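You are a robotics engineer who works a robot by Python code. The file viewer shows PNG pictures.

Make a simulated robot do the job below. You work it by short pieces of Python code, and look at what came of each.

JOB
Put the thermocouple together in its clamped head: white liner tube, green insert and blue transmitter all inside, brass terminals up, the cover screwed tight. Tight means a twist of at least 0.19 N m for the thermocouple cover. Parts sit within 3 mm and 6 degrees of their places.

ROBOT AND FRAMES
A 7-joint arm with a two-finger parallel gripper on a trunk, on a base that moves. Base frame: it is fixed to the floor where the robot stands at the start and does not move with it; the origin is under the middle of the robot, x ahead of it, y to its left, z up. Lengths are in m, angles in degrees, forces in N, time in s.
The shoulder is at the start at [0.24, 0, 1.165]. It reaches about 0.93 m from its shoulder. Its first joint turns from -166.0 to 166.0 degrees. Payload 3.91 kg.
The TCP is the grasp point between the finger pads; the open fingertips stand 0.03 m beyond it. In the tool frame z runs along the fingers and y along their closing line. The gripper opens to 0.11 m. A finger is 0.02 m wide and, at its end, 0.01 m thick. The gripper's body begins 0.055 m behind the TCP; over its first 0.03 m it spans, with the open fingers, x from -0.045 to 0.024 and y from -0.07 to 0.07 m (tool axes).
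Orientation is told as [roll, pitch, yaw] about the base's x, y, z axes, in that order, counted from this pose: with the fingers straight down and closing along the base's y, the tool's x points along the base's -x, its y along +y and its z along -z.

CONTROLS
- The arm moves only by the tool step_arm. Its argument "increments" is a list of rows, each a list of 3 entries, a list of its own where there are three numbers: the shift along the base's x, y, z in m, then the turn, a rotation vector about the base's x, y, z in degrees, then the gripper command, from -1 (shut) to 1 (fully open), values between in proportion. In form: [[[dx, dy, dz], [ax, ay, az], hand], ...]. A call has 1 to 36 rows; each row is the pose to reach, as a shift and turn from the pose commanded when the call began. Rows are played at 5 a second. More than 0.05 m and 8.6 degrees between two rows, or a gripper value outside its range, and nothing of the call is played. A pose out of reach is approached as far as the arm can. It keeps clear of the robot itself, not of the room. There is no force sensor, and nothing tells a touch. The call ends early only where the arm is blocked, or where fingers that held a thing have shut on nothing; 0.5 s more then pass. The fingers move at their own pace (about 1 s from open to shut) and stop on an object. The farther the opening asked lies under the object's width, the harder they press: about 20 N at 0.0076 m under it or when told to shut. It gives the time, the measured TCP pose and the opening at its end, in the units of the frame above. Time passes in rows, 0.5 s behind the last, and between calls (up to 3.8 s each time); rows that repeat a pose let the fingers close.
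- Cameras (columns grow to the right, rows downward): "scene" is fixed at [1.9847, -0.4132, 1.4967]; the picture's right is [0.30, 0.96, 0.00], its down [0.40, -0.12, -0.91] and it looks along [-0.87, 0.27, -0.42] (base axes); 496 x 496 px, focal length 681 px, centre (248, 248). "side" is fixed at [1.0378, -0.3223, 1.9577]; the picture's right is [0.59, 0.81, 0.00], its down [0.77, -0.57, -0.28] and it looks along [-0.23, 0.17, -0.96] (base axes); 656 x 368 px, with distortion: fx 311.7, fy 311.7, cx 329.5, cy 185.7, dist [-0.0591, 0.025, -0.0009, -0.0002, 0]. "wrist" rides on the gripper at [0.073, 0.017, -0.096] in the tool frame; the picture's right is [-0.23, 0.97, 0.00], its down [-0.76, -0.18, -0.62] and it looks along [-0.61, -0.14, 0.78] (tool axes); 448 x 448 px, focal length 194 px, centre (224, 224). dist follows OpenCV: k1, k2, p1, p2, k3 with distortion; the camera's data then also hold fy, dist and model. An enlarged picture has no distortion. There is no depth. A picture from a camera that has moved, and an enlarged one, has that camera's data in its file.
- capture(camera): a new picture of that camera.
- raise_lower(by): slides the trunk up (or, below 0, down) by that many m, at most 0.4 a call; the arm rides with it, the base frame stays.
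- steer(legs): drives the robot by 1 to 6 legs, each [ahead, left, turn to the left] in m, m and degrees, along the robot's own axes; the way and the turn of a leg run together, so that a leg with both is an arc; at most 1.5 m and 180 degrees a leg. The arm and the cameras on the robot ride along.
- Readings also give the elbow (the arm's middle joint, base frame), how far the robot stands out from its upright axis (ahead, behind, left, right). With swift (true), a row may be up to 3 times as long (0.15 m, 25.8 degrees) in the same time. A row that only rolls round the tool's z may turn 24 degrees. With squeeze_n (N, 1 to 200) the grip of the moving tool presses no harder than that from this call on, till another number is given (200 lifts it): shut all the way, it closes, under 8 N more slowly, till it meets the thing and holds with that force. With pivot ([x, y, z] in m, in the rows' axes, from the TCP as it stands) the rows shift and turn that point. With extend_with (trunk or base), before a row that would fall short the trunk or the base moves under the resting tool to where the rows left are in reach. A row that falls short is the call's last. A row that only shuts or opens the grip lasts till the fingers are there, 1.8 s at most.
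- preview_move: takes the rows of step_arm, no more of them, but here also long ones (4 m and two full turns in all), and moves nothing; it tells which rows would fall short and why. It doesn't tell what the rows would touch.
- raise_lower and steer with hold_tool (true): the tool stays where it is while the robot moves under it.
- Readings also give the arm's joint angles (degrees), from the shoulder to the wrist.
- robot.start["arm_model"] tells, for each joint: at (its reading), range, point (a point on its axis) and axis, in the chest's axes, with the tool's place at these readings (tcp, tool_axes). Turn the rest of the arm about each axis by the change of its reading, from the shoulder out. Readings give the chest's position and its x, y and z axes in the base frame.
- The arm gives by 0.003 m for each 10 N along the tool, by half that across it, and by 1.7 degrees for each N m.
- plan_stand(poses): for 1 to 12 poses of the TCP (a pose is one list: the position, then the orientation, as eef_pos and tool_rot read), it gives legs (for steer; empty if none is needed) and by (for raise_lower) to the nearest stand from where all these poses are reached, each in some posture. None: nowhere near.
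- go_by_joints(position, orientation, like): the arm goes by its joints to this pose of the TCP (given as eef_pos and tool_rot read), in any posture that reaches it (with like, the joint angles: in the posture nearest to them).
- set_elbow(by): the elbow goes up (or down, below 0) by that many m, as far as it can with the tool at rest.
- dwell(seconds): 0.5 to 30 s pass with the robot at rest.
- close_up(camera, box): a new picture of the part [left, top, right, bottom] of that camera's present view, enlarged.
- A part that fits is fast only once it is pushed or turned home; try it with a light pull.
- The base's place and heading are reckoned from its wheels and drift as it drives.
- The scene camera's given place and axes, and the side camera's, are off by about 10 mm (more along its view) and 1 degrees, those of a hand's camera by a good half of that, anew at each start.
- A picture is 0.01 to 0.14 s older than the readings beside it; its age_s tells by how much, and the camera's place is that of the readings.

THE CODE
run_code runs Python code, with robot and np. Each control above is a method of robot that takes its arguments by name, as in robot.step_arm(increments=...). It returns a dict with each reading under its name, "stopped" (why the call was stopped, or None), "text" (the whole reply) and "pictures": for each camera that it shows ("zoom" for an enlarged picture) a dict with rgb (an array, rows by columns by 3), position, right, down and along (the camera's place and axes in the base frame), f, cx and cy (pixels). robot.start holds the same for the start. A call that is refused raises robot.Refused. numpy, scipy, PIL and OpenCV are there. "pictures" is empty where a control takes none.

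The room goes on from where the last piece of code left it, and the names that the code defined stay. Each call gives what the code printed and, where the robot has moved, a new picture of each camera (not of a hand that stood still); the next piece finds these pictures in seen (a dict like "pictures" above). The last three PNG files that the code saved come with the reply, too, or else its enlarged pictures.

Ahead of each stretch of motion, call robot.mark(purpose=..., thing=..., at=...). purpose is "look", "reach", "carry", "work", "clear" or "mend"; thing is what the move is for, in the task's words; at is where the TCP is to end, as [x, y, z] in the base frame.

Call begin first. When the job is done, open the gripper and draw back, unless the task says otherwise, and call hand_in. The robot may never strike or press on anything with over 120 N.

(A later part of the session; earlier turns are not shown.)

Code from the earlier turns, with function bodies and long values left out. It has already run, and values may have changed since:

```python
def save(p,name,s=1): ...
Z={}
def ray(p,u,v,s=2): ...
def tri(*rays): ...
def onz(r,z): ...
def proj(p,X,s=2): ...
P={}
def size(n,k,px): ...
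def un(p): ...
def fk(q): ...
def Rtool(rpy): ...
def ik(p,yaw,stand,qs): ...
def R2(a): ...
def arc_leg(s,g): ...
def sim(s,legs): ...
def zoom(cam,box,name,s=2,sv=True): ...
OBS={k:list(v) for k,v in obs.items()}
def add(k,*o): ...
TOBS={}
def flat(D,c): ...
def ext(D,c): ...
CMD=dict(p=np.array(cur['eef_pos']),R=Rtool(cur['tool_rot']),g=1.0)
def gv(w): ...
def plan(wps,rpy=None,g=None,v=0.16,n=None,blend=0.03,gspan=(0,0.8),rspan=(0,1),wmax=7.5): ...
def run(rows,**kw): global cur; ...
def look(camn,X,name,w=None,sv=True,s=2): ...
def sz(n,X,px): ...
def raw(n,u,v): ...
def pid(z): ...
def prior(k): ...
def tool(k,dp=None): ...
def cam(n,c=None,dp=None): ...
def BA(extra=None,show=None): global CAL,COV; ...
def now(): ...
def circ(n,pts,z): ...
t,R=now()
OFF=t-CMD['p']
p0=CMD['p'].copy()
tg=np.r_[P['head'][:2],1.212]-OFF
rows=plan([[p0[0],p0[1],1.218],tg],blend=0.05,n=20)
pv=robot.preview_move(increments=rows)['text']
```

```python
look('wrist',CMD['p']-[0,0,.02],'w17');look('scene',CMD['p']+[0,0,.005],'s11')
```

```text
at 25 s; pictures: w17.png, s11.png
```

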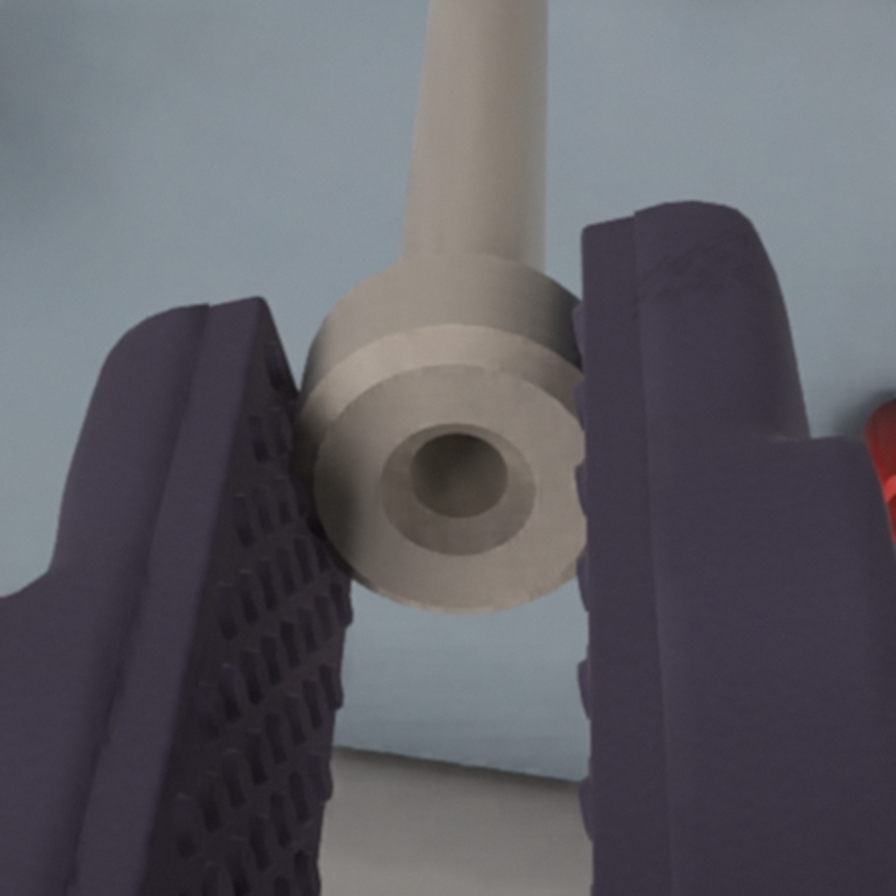

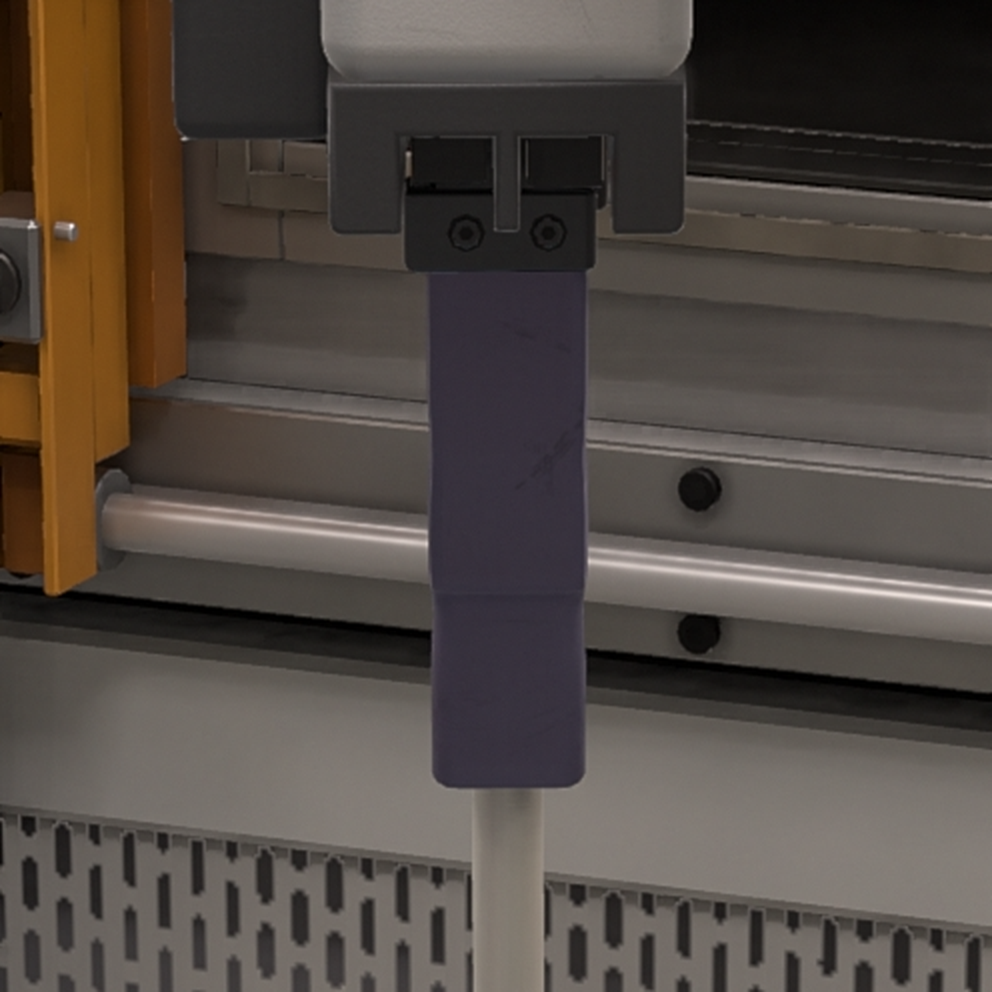

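```python
for i,(a,b,c) in enumerate([((475,340),(943.5,549),(789.5,719)),((548,412),(925,587),(731,751)),((531,540),(881.5,588),(644.5,738)),((445,595),(856,551),(618.5,693)),((373,528),(875,513),(677.5,663)),((386,399),(918,512),(762,674))]):
    add('term%d'%i,('w14',*a),('d2',*b),('s3',*c))
add('rackA',('w16',52,168));add('rackB',('w16',647,286));add('rackC',('w16',651.5,516.5));add('holdL',('w16',60,400));add('holdG',('w16',461,476));add('scrA',('w13',702.5,33.5))
g=circ('w16',[(96,655),(195,561),(389,730),(288,824),(320,611),(160,772)],P['green'][2]);print('green',g);add('green',('w16',*g[2],2))
g=circ('w15',[(260,555),(560,257),(659,365),(362,665),(350,365),(570,558)],P['cover'][2]);print('cover',g);add('cover',('w15',*g[2],3))
g=circ('s2',[(248,465),(728,458),(495,303),(480,617)],P['cover'][2]);print('cover',g);OBS['cover'][0]=('s2',*g[2],2)
g=circ('w13',[(261,462),(666,457),(467,250),(375,650),(560,645)],P['head'][2]);print('head',g);add('head',('w13',*g[2],2))
add('head',('s10',504.5,823))
add('bore',('w13',469.5,383),('d2',573,271.5),('d10',633,416))
TOBS['tipR'].append(('s11',509,787));TOBS['blkR'].append(('s11',506.5,233))
add('ltip',('w13',467,535,3),('s10',499.5,697),('d10',662,359))
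add('ltop',('w17',458.5,489),('s11',508.5,690,np.array([1.5,15])))
def ext2(D,c): return np.r_[ext(D,c),(D['bore']-D['head'])[:2]/0.0001]
BA(ext2);t,R=now()
print('tip-bore mm',(P['ltip']-P['bore'])*1000,'top-tip',(P['ltop']-P['ltip'])*1000,'tip in tool',R.T@(P['ltip']-t),R.T@(P['ltop']-t))
print('chamfer',sz('w13',P['bore'],113),'bore',sz('w13',P['bore']-[0,0,.002],85),'ID',sz('w13',P['head']-[0,0,.001],388),'OD',sz('w13',P['head']-[0,0,.001],456),'tube',sz('w13',P['ltip'],97))
print('blue',circ('w14',[(311,480),(606,445),(475,263),(443,667)],P['blue'][2]))
```

```text
green (array([ 0.7594, -0.0531,  0.9952]), np.float64(0.03971260247263929), array([243.9583, 697.7589]), np.float64(0.0001485363448217099))
cover (array([ 1.2429, -0.2449,  0.8632]), np.float64(0.0582379840223691), array([455.3802, 470.9569]), np.float64(0.00014263041635686726))
cover (array([ 1.2418, -0.2424,  0.8632]), np.float64(0.05766931006470893), array([488.1454, 455.5216]), np.float64(2.5070216735163188e-05))
head (array([ 0.9371, -0.0783,  1.0393]), np.float64(0.04406769974619769), array([463.0229, 471.5356]), np.float64(0.00020008086474902938))
liner [ 0.7126 -0.0077  0.9891] [0.5 0.4 0.6]
green [ 0.7603 -0.0515  0.9955] [0.5 0.4 0.6]
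head [ 0.9375 -0.0774  1.0392] [0.5 0.5 0.6]
blue [ 1.0463 -0.0162  0.8635] [0.8 0.8 1. ]
cover [ 1.2432 -0.2443  0.8635] [1.1 1.2 1. ]
scrA [ 0.9792 -0.0788  0.856 ] [0.6 0.7 0.8]
scrB [ 0.9225 -0.1412  0.856 ] [0.6 0.8 0.8]
rackA [0.7133 0.0215 0.856 ] [0.6 0.6 0.8]
rackB [ 0.7902 -0.0486  0.8559] [0.5 0.6 0.8]
rackC [ 0.7607 -0.0812  0.8559] [0.6 0.6 0.8]
rackD [ 0.6837 -0.0111  0.856 ] [0.6 0.6 0.8]
scrC [ 0.932  -0.0356  0.8559] [0.6 0.7 0.8]
scrD [ 0.8753 -0.0977  0.8559] [0.6 0.7 0.8]
holdG [ 0.7614 -0.0522  0.905 ] [0.5 0.5 0.7]
holdL [ 0.7126 -0.0077  0.9046] [0.5 0.5 0.9]
term0 [ 1.0535 -0.0055  0.8657] [0.6 0.7 0.9]
term1 [ 1.0591 -0.0172  0.8657] [0.7 0.7 0.9]
term2 [ 1.0517 -0.0279  0.8657] [0.6 0.7 0.9]
term3 [ 1.0388 -0.0269  0.8657] [0.6 0.7 0.9]
term4 [ 1.0332 -0.0152  0.8655] [0.6 0.7 0.9]
term5 [ 1.0405 -0.0045  0.8658] [0.6 0.7 0.9]
bore [ 0.9375 -0.0775  0.9992] [0.5 0.5 1. ]
ltip [ 0.9378 -0.0784  1.0592] [0.5 0.5 0.6]
ltop [ 0.9376 -0.0785  1.1931] [0.5 0.5 0.7]
fLn [ 0.0097 -0.0009  0.03  ] [0.1 0.1 0.3]
fLf [-0.0097 -0.0009  0.03  ] [0.1 0.1 0.3]
fRn [0.0097 0.0009 0.03  ] [0.1 0.1 0.3]
fRf [-0.0097  0.0009  0.03  ] [0.1 0.1 0.3]
tipR [0.0001 0.0104 0.0296] [0.2 0.6 0.5]
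blkR [-0.0001  0.0178 -0.0489] [0.2 3.5 1.1]
cal [-0.0009 -0.0015 -0.0015  0.0024  0.0009  0.0079  0.0009  0.0015  0.0023
 -0.0002 -0.0009 -0.0031  0.0062  0.0015  0.0013 -0.0005  0.0061  0.001
  0.0152 -0.0117 -0.0015] cost 23.379261048717918
[('ltop', 's11', [-0.2, -10.6])]
tool now [ 0.9374 -0.0785  1.2126] [  -0.0127   -0.0582 -108.1377] minus cmd mm [-0.4 -0.7  0.1]
tip-bore mm [ 0.2947 -0.9647 59.9927] top-tip [ -0.2183  -0.0913 133.9506] tip in tool [0.0004 0.0004 0.1534] [0.0001 0.0002 0.0195]
chamfer 0.013945787386385463 bore 0.010547382949913685 ID 0.04278285681482462 OD 0.05028088326690728 tube 0.01003122588530464
blue (array([ 1.0462, -0.0163,  0.8635]), np.float64(0.041158299615808795), array([457.9331, 473.0013]), np.float64(3.0077675391204284e-05))
at 25 s; pictures: none, as the robot has not moved
```

```python
d=P['bore']-P['ltip'];p0=CMD['p'].copy()
rows=plan([p0+[d[0],d[1],-0.02],p0+[d[0],d[1],-0.056]],n=6,blend=0.01)
run(rows)
look('wrist',P['head']-[0,0,.02],'w18');look('scene',P['head']+[0,0,.04],'s12');look('side',P['head'],'d12')
t,R=now();print(proj(cam('w18'),P['bore']),proj(cam('s12'),P['head']),proj(cam('d12'),P['bore']))
```

```text
clock: 27.0
eef_pos: [0.9376, -0.0753, 1.1562]
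tool_rot: [0.0, -0.1, -108.2]
finger_gap: 0.0175
joint angles: [-39.4, 105.3, 73.6, 100.2, 71.6, 102.7, 112.2]
elbow: [1.2834, -0.0199, 1.2703]
joints allow a turn about the tool's z of: [60.0, -290.0]
trunk travel left (down, up): [-0.68, 0.002]
robot x, y, heading: [1.2947, 0.543, -110.9]
stands out: [0.753, 0.34, 0.34, 0.34]
chest position: [1.2414, 0.4127, 1.1659]
chest axes: [[-0.3556, -0.9346, 0.0], [0.9346, -0.3556, 0.0], [0.0, 0.0, 1.0]]
stopped None cmd [ 0.9375 -0.0769  1.1566] [  -0.0004    0.0001 -108.    ] err mm [ 0.1  1.6 -0.4]
tool now [ 0.9375 -0.0758  1.1566] [   0.0038   -0.0878 -108.2098] minus cmd mm [0.1 1.1 0.1]
[460.3215 384.2241] [504.7372 761.052 ] [632.8784 414.4776]
at 27 s; pictures: scene, wrist, side, w18.png, s12.png, d12.png
```

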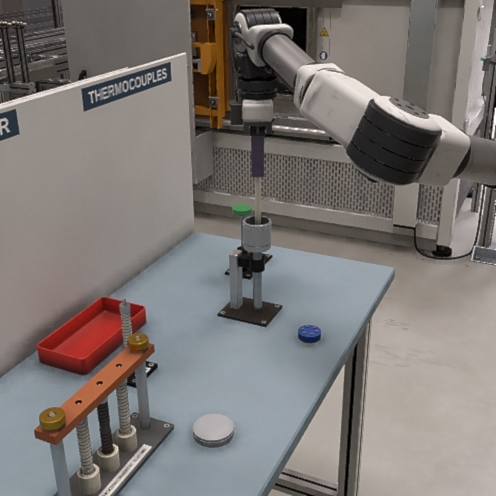

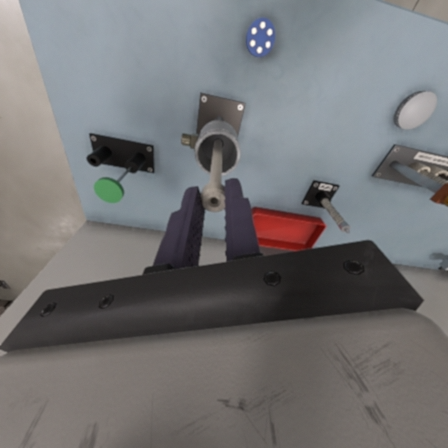

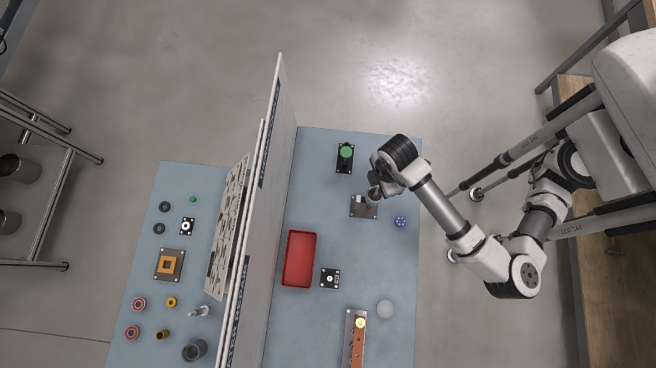

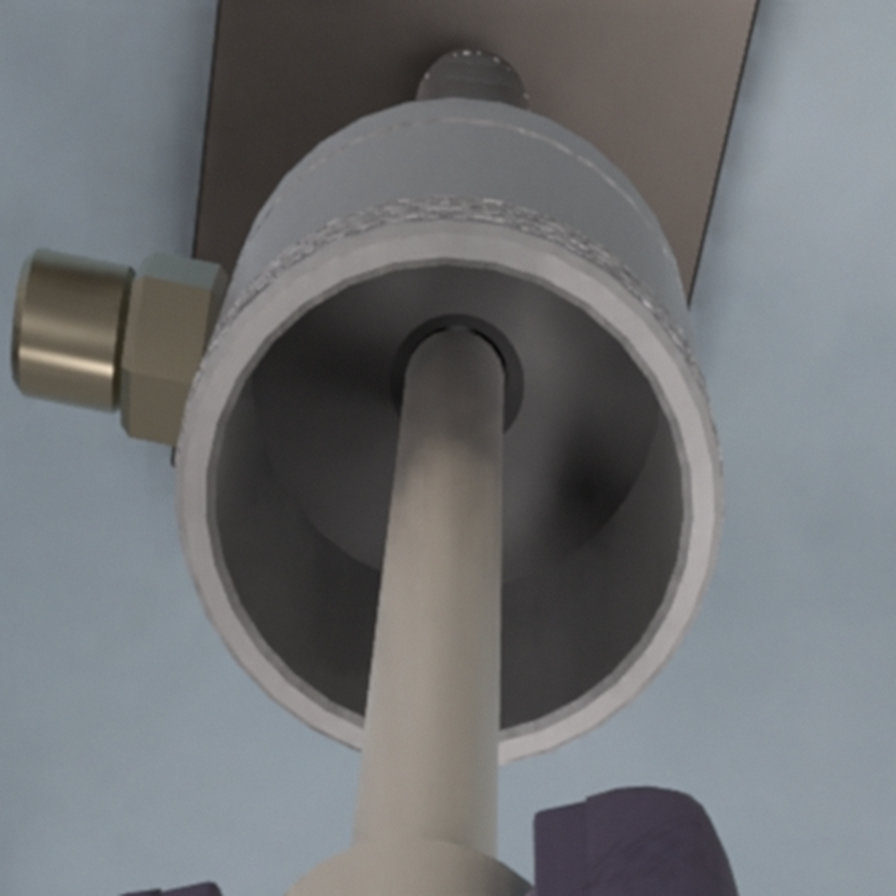

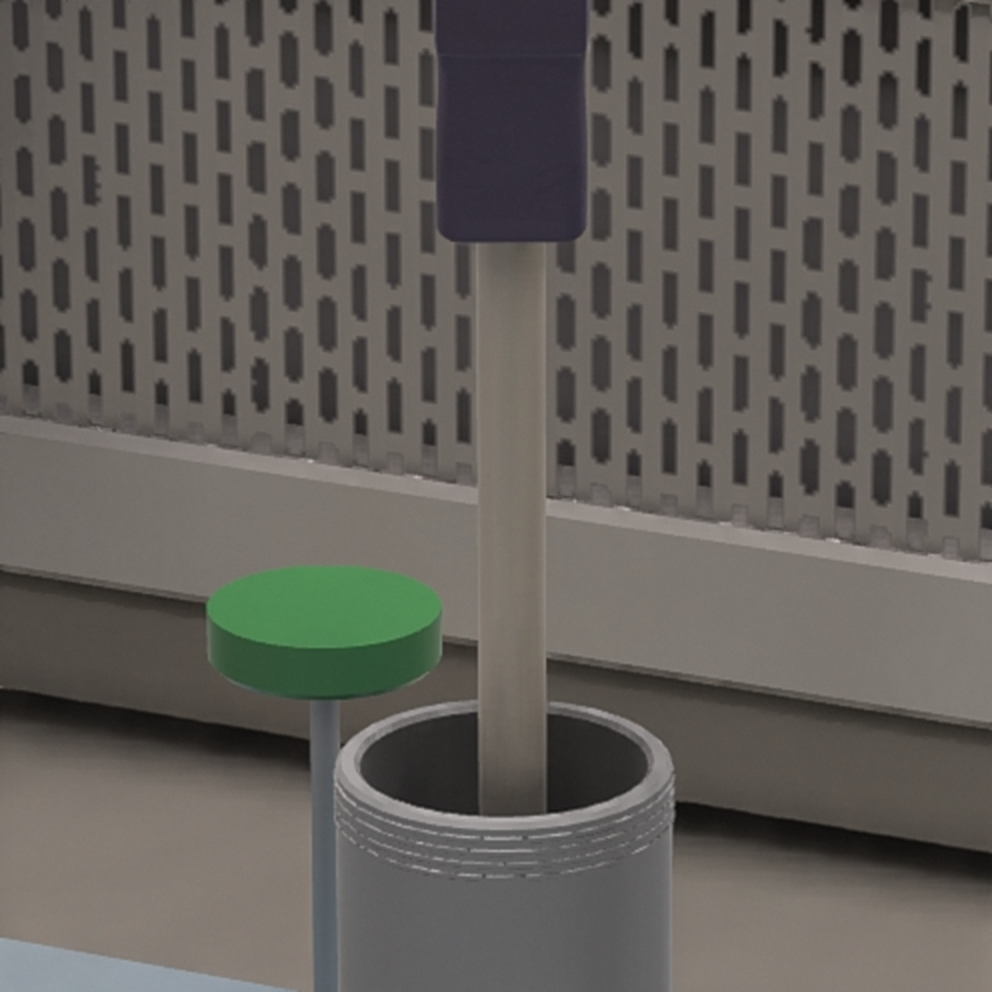

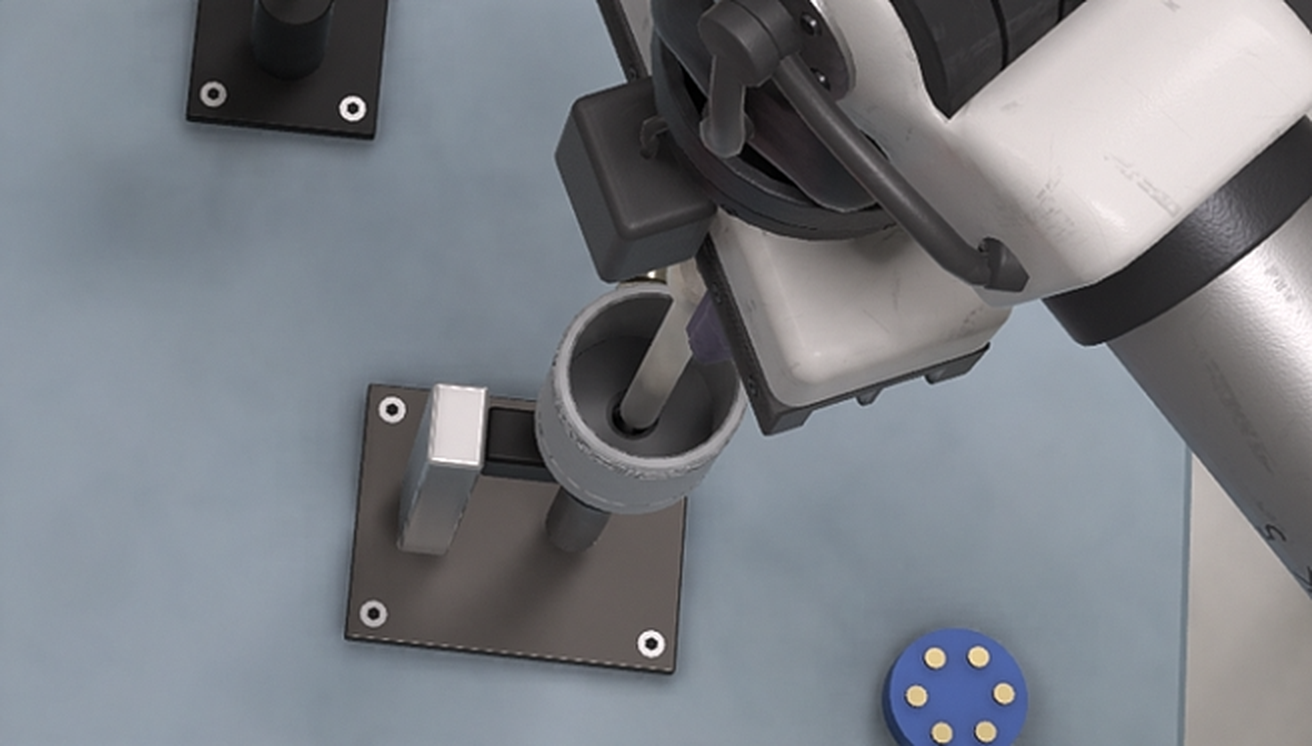

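```python
dx,dy=-0.0004,-0.0012
zs=[.001,.003,.006,.010,.015,.022,.031,.041,.051,.061,.070,.077,.082,.085,.0858]
rows=[[[dx,dy,-z],[0,0,0],-1] for z in zs]
run(rows)
look('wrist',P['head'],'w19',w=100);look('scene',P['head']+[0,0,.02],'s13')
t,R=now();print(proj(cam('s13'),P['head']))
```

```text
clock: 30.3
eef_pos: [0.9373, -0.0773, 1.0706]
tool_rot: [0.0, -0.1, -108.1]
finger_gap: 0.0175
joint angles: [-40.5, 99.1, 80.6, 105.6, 78.7, 96.4, 110.8]
elbow: [1.2897, -0.0259, 1.232]
joints allow a turn about the tool's z of: [60.0, -290.0]
trunk travel left (down, up): [-0.68, 0.002]
robot x, y, heading: [1.2947, 0.543, -110.9]
stands out: [0.754, 0.34, 0.34, 0.34]
chest position: [1.2414, 0.4127, 1.1659]
chest axes: [[-0.3556, -0.9346, 0.0], [0.9346, -0.3556, 0.0], [0.0, 0.0, 1.0]]
stopped None cmd [ 0.9371 -0.0781  1.0708] [  -0.0004    0.0001 -108.    ] err mm [ 0.2  0.8 -0.2]
tool now [ 0.9372 -0.0775  1.0703] [   0.011    -0.1092 -108.129 ] minus cmd mm [ 0.1  0.6 -0.4]
[504.7372 629.652 ]
at 30 s; pictures: scene, wrist, side, w19.png, s13.png
```

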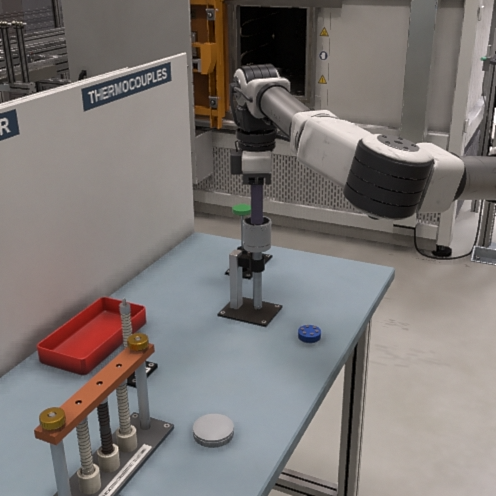

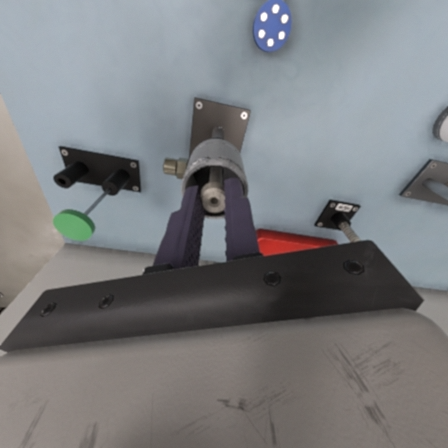

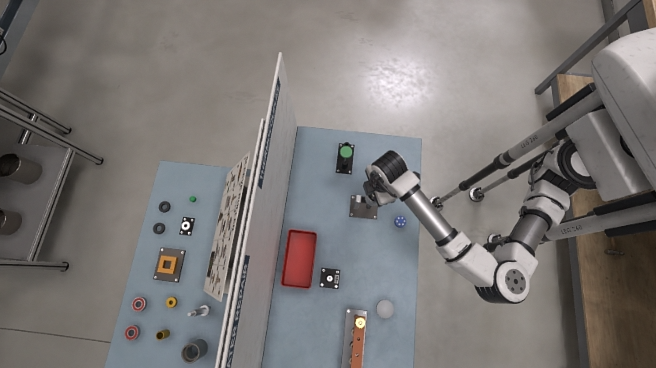

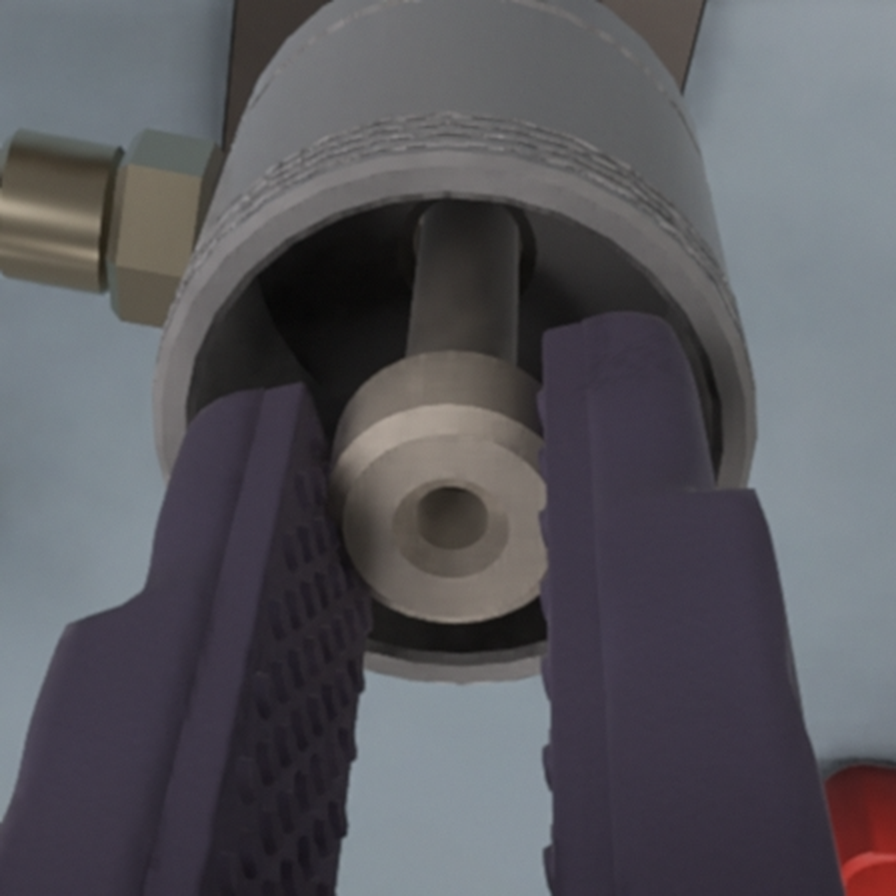

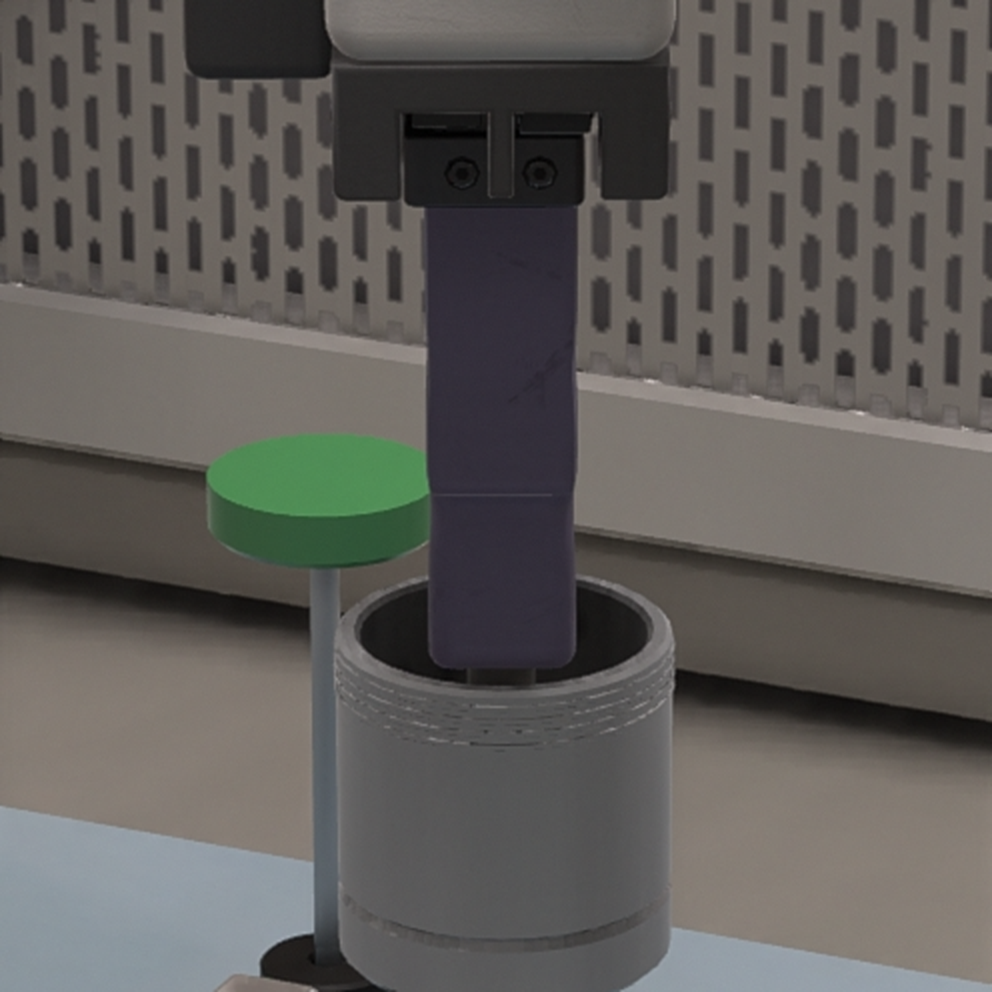

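```python
HEADCMD=CMD['p'].copy()
robot.mark(purpose='clear',thing='white liner tube',at=(CMD['p']+[0,0,.01]).round(3).tolist())
run([[[0,0,0],[0,0,0],gv(0.028)]])
look('wrist',P['head'],'w20',w=100)
OFF=np.array([-0.0003,0.0011,-0.0005])
tg=np.r_[P['holdG'][:2]+0.0003*np.array([.3,.955]),1.0183]-OFF;p0=CMD['p'].copy()
robot.mark(purpose='reach',thing='green insert',at=(tg+OFF).round(3).tolist())
rows=plan([p0+[0,0,0.025],tg+[0,0,0.06],tg],g=gv(0.058),blend=0.03,n=14,gspan=(0,0.55))
run(rows)
look('wrist',P['green']-[0,0,.04],'w21',w=130);look('scene',P['green']+[0,0,-.01],'s14');look('side',P['head'],'d14')
t,R=now()
```

```text
clock: 31.1
eef_pos: [0.9373, -0.0773, 1.0705]
tool_rot: [0.0, -0.1, -108.1]
finger_gap: 0.0282
joint angles: [-40.5, 99.1, 80.6, 105.6, 78.7, 96.4, 110.8]
elbow: [1.2897, -0.0259, 1.232]
joints allow a turn about the tool's z of: [60.0, -290.0]
trunk travel left (down, up): [-0.68, 0.002]
robot x, y, heading: [1.2947, 0.543, -110.9]
stands out: [0.754, 0.34, 0.34, 0.34]
chest position: [1.2414, 0.4127, 1.1659]
chest axes: [[-0.3556, -0.9346, 0.0], [0.9346, -0.3556, 0.0], [0.0, 0.0, 1.0]]
stopped None cmd [ 0.9371 -0.0781  1.0708] [  -0.0004    0.0001 -108.    ] err mm [ 0.2  0.8 -0.3]
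clock: 34.2
eef_pos: [0.7614, -0.0532, 1.0175]
tool_rot: [0.1, 0.2, -108.2]
finger_gap: 0.0579
joint angles: [-13.1, 96.6, 89.1, 83.9, 83.3, 91.7, 106.4]
elbow: [1.1234, -0.0316, 1.2103]
joints allow a turn about the tool's z of: [60.0, -290.0]
trunk travel left (down, up): [-0.68, 0.002]
robot x, y, heading: [1.2947, 0.543, -110.9]
stands out: [0.793, 0.34, 0.34, 0.34]
chest position: [1.2414, 0.4127, 1.1659]
chest axes: [[-0.3556, -0.9346, 0.0], [0.9346, -0.3556, 0.0], [0.0, 0.0, 1.0]]
stopped None cmd [ 0.7618 -0.053   1.0188] [  -0.0004    0.0001 -108.    ] err mm [-0.4 -0.2 -1.3]
tool now [ 0.7616 -0.053   1.0176] [   0.0914    0.211  -108.2017] minus cmd mm [-0.1  0.  -1.2]
at 34 s; pictures: scene, wrist, side, w21.png, s14.png, d14.png
```

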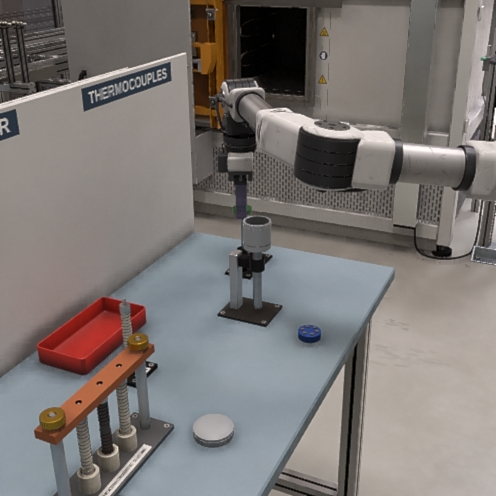

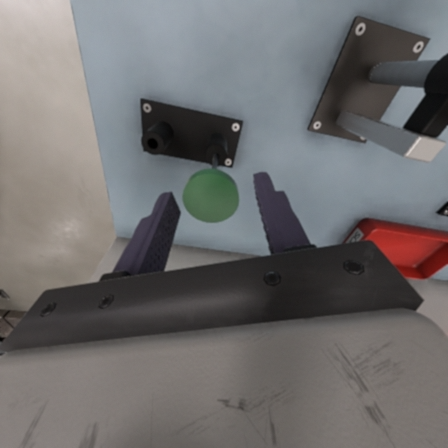

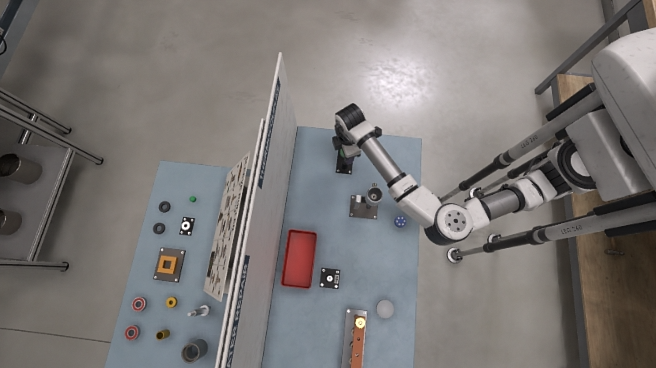

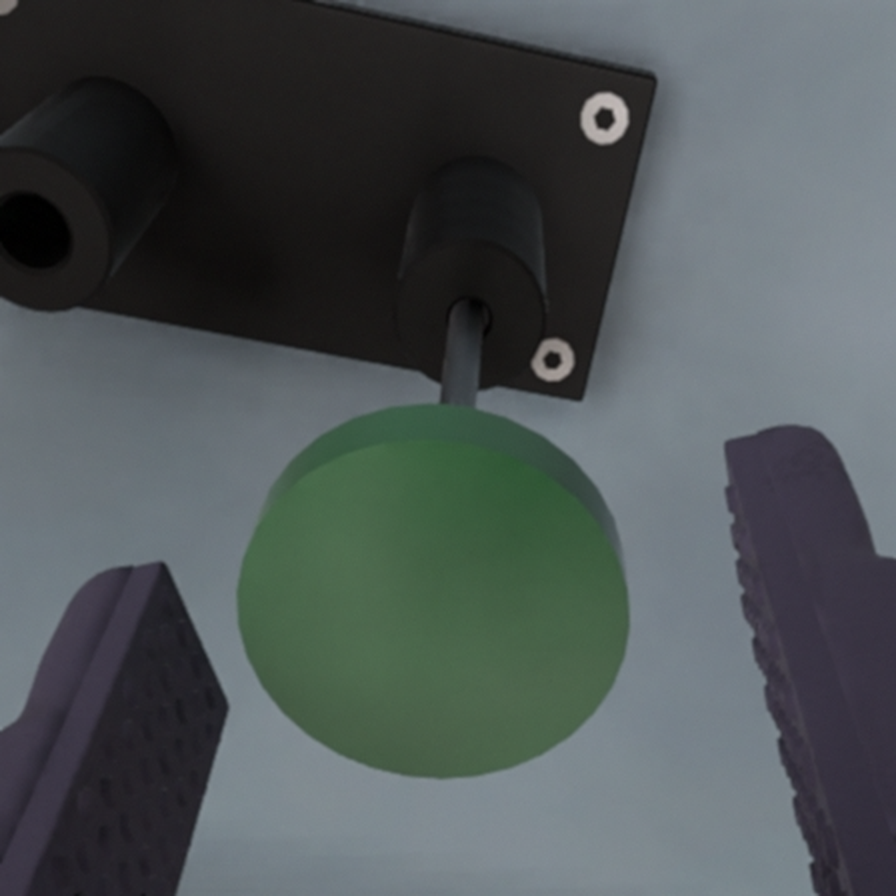

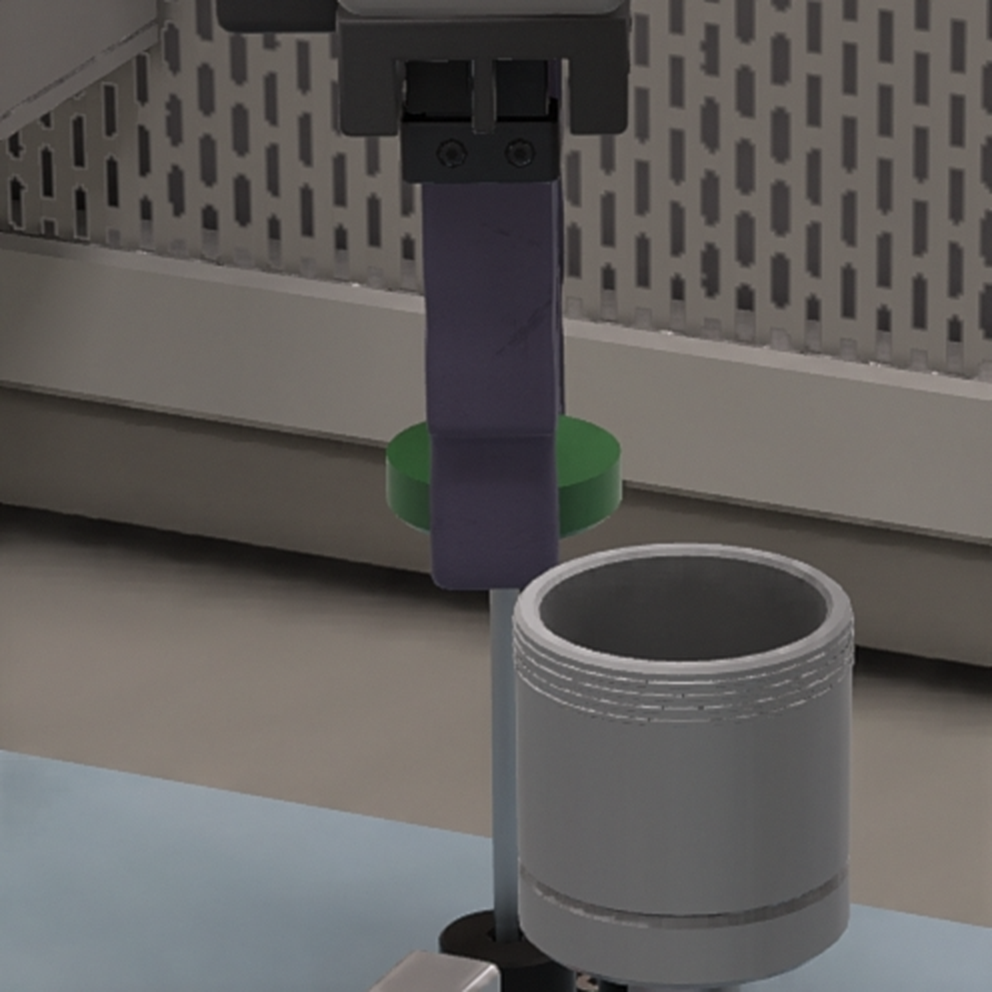

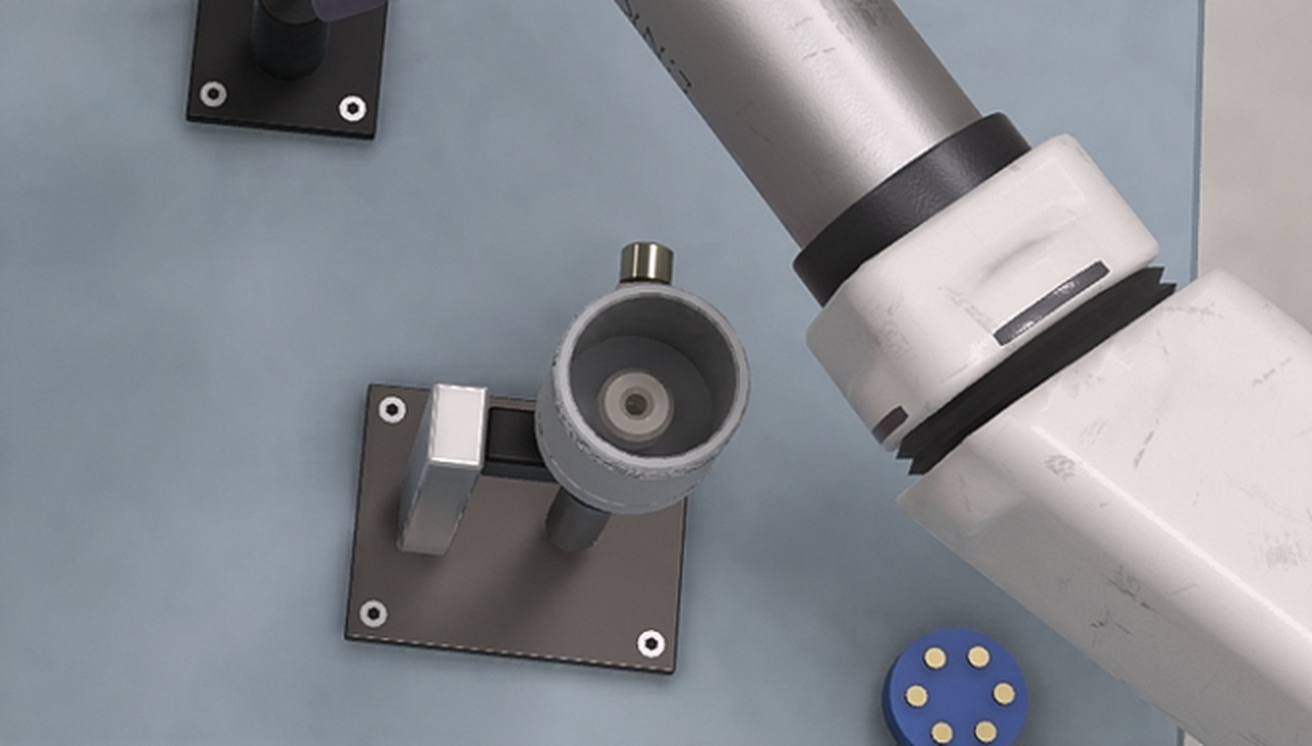

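```python
AX=(P['head'],np.array([0,0,1.]))
print('liner top now',tri(ray(cam('d14'),637,403),AX))
add('rackB',('w21',605,118.5));add('rackC',('w21',553,360));add('holdL',('w21',34,230,2));add('holdG',('w21',470,319,2))
g=circ('w21',[(237,598),(629,617),(445,778),(425,439),(300,722),(570,732)],P['green'][2]);print(g);add('green',('w21',*g[2],2),('s14',504,455))
TOBS['tipR'].append(('s14',495,589));TOBS['blkR'].append(('s14',485.5,152.5))
TOBS['fLn'].append(('w21',163,561,2));TOBS['fLf'].append(('w21',229,707,2));TOBS['fRn'].append(('w21',723,441,2))
BA(ext2,show=['green','holdG','head','bore']);t,R=now()
print(R.T@(P['green']-t),R.T@(P['holdG']-t))
save(Z['w20'],'w20.png',2)
```

```text
liner top now (array([ 0.9372, -0.0775,  1.0105]), [0.000257210626764338, 0.0002572106267641868])
(array([ 0.7597, -0.0518,  0.9955]), np.float64(0.039981419272114974), array([434.9096, 622.6502]), np.float64(0.00020186759319688853))
green [ 0.7602 -0.0514  0.9955] [0.4 0.4 0.6]
head [ 0.9373 -0.0775  1.0396] [0.4 0.4 0.6]
holdG [ 0.7613 -0.0523  0.9054] [0.4 0.5 0.7]
bore [ 0.9373 -0.0775  0.9995] [0.4 0.4 0.9]
cal [-0.0011 -0.0015 -0.001   0.0026  0.0006  0.0084  0.0012  0.0017  0.0025
 -0.0001 -0.0015 -0.003   0.0062  0.0014  0.0014 -0.0012  0.0061  0.0013
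  0.0155 -0.0114 -0.0019] cost 29.407846563256037
[('green', 's14', [-0.9, -3.1]), ('ltop', 's11', [-0.2, -9.7])]
tool now [ 0.7619 -0.0529  1.0169] [   0.0896    0.215  -108.1862] minus cmd mm [ 0.1  0.1 -1.9]
[ 0.0008 -0.0021  0.0214] [ 0.     -0.001   0.1115]
at 34 s; pictures: w20.png
```

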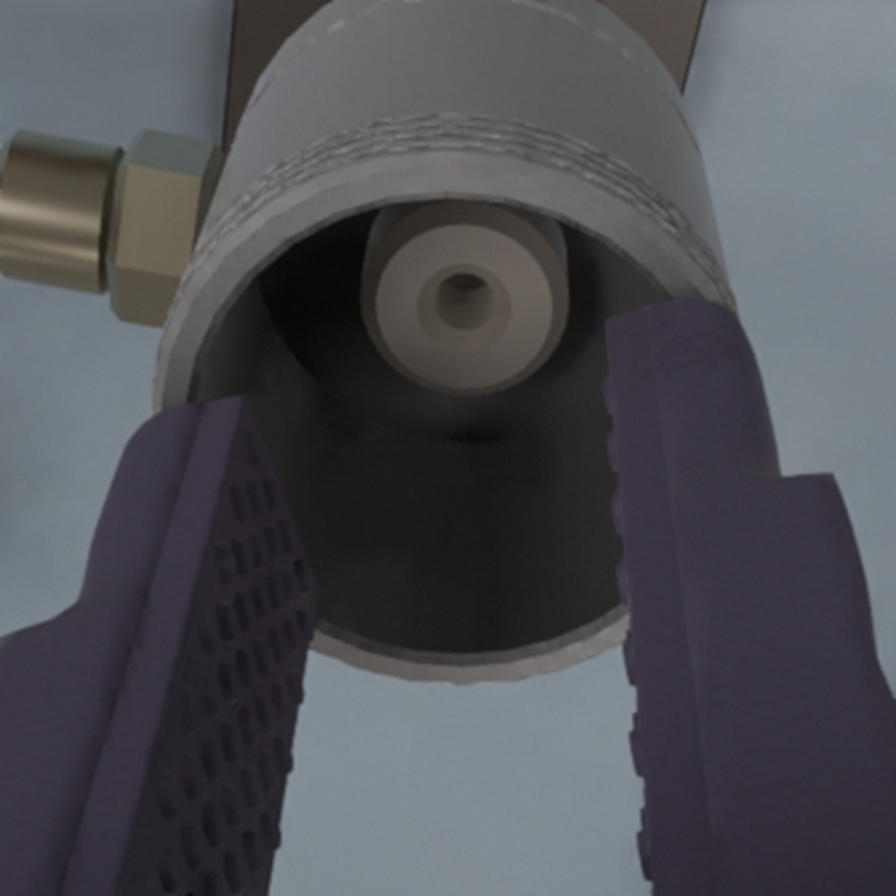

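```python
sh=[-0.0006,0.0008,0.0015]
run([[sh,[0,0,0],gv(0.05)],[sh,[0,0,0],-1]],squeeze_n=20)
look('wrist',P['green']-[0,0,.04],'w22',w=130);look('scene',P['green']+[0,0,-.01],'s15');t,R=now()
```

```text
clock: 35.4
eef_pos: [0.7609, -0.0513, 1.0186]
tool_rot: [0.1, 0.2, -108.2]
finger_gap: 0.039
joint angles: [-13.0, 96.8, 89.0, 83.9, 83.2, 91.9, 106.2]
elbow: [1.1205, -0.0292, 1.2092]
joints allow a turn about the tool's z of: [60.0, -290.0]
trunk travel left (down, up): [-0.68, 0.002]
robot x, y, heading: [1.2947, 0.543, -110.9]
stands out: [0.792, 0.34, 0.34, 0.34]
chest position: [1.2414, 0.4127, 1.1659]
chest axes: [[-0.3556, -0.9346, 0.0], [0.9346, -0.3556, 0.0], [0.0, 0.0, 1.0]]
stopped None cmd [ 0.7612 -0.0522  1.0203] [  -0.0004    0.0001 -108.    ] err mm [-0.3  0.9 -1.7]
tool now [ 0.7609 -0.0519  1.0195] [   0.0817    0.2303 -108.2108] minus cmd mm [-0.2  0.3 -0.8]
at 35 s; pictures: scene, wrist, side, w22.png, s15.png
```

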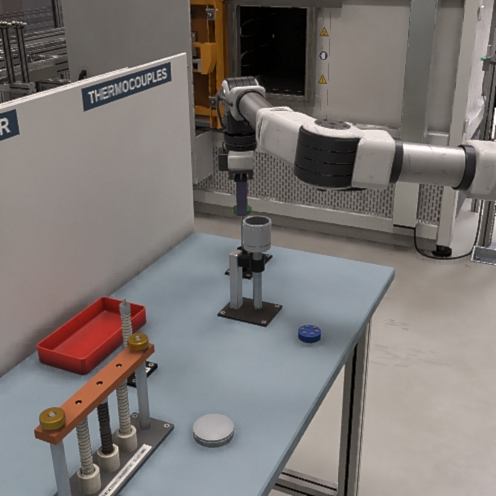

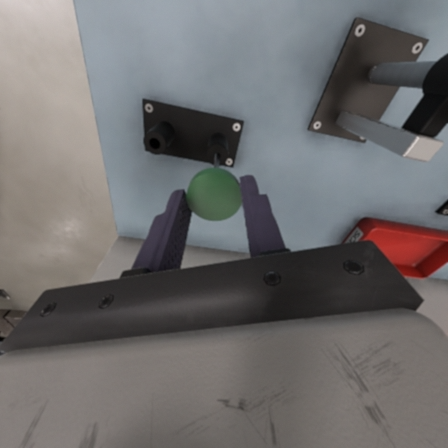

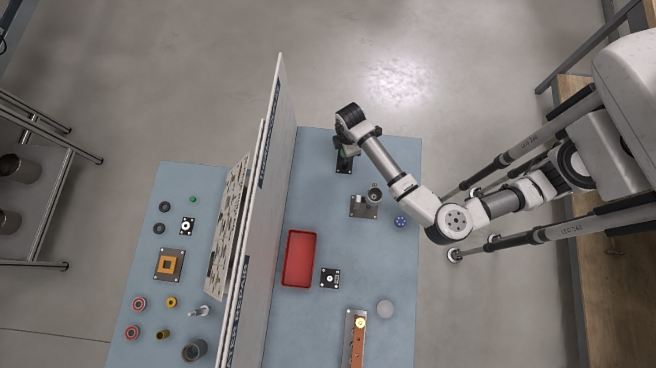

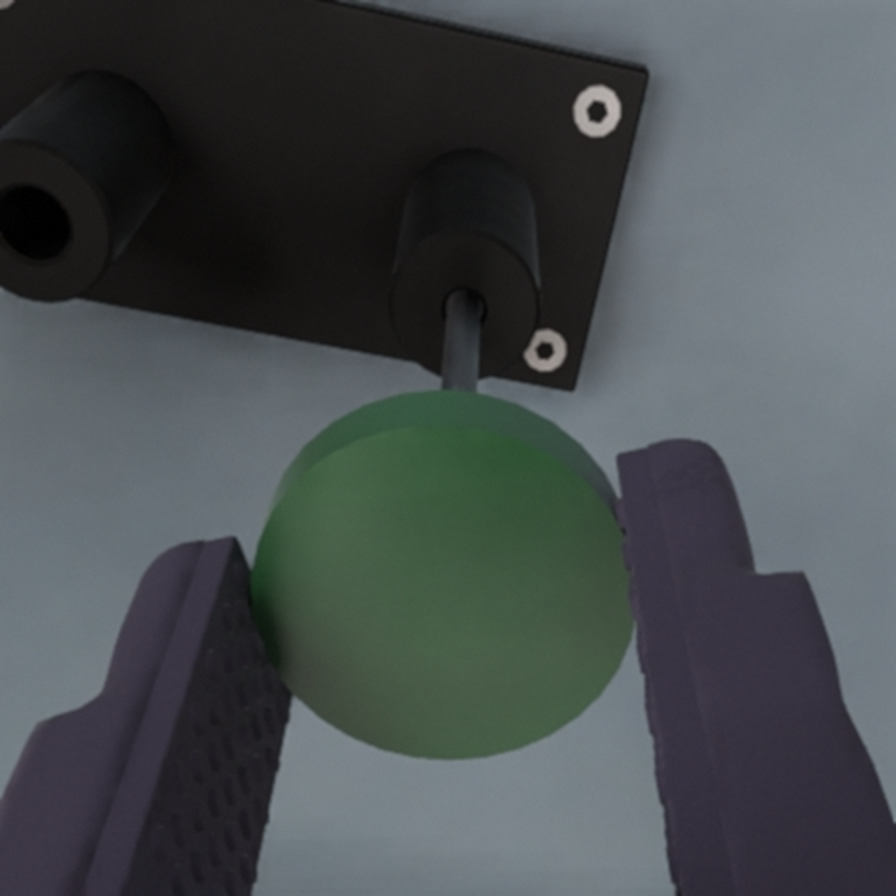

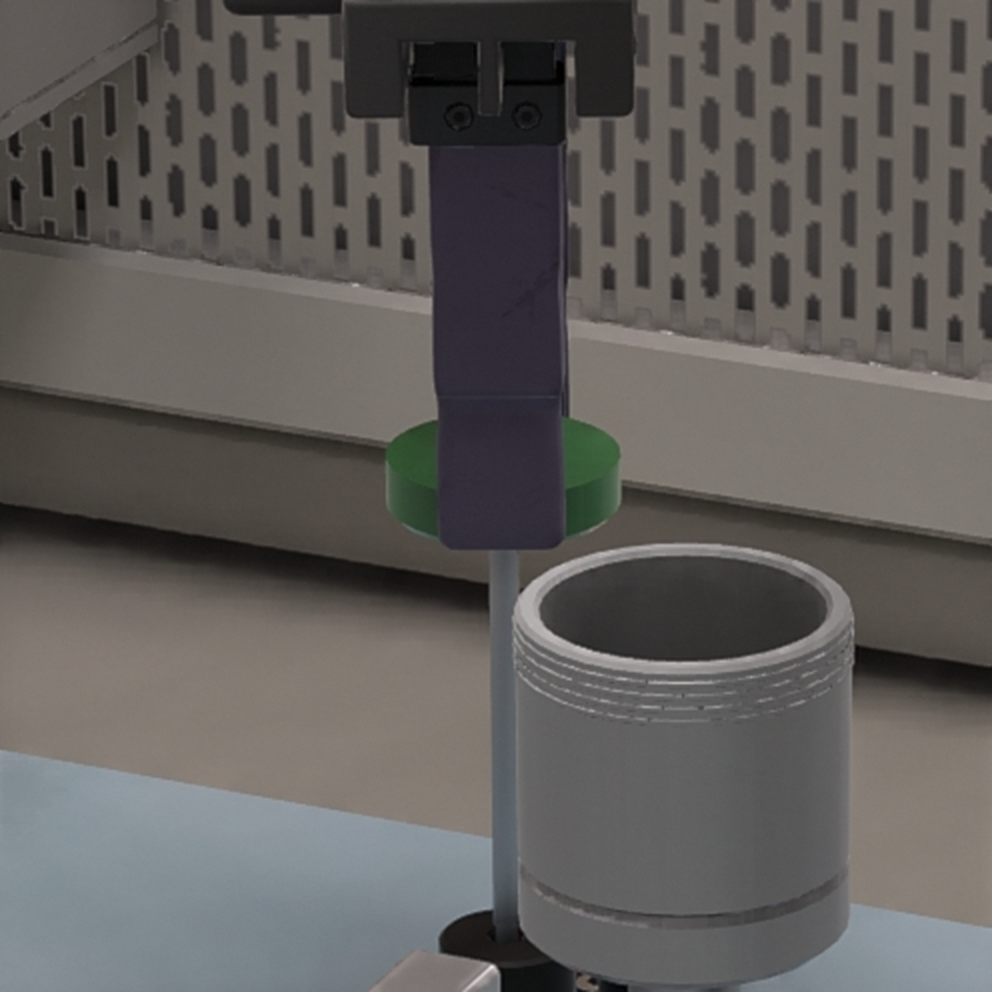

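```python
p0=CMD['p'].copy()
rows=plan([[p0[0],p0[1],1.228],[HEADCMD[0],HEADCMD[1],1.228],[HEADCMD[0],HEADCMD[1],1.201]],blend=0.05,n=22)
pv=robot.preview_move(increments=rows)['text'];print(pv)
assert 'every row' in pv
robot.mark(purpose='carry',thing='green insert',at=[0.937,-0.077,1.071])
run(rows)
look('wrist',P['head'],'w23');look('scene',P['head']+[0,0,.05],'s16');look('side',P['head'],'d16');t,R=now()
```

```text
every row is in reach
clock: 40.1
eef_pos: [0.9363, -0.0775, 1.2004]
tool_rot: [0.1, 0.2, -108.2]
finger_gap: 0.039
joint angles: [-37.5, 107.5, 69.7, 95.3, 69.6, 107.7, 113.3]
elbow: [1.2717, -0.0135, 1.2845]
joints allow a turn about the tool's z of: [60.0, -290.0]
trunk travel left (down, up): [-0.68, 0.002]
robot x, y, heading: [1.2947, 0.543, -110.9]
stands out: [0.757, 0.34, 0.34, 0.34]
chest position: [1.2414, 0.4127, 1.1659]
chest axes: [[-0.3556, -0.9346, 0.0], [0.9346, -0.3556, 0.0], [0.0, 0.0, 1.0]]
stopped None cmd [ 0.9371 -0.0781  1.201 ] [  -0.0004    0.0001 -108.    ] err mm [-0.8  0.6 -0.6]
tool now [ 0.9364 -0.0782  1.2003] [   0.0478    0.1882 -108.1758] minus cmd mm [-0.7 -0.1 -0.7]
at 40 s; pictures: scene, wrist, side, w23.png, s16.png, d16.png
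```

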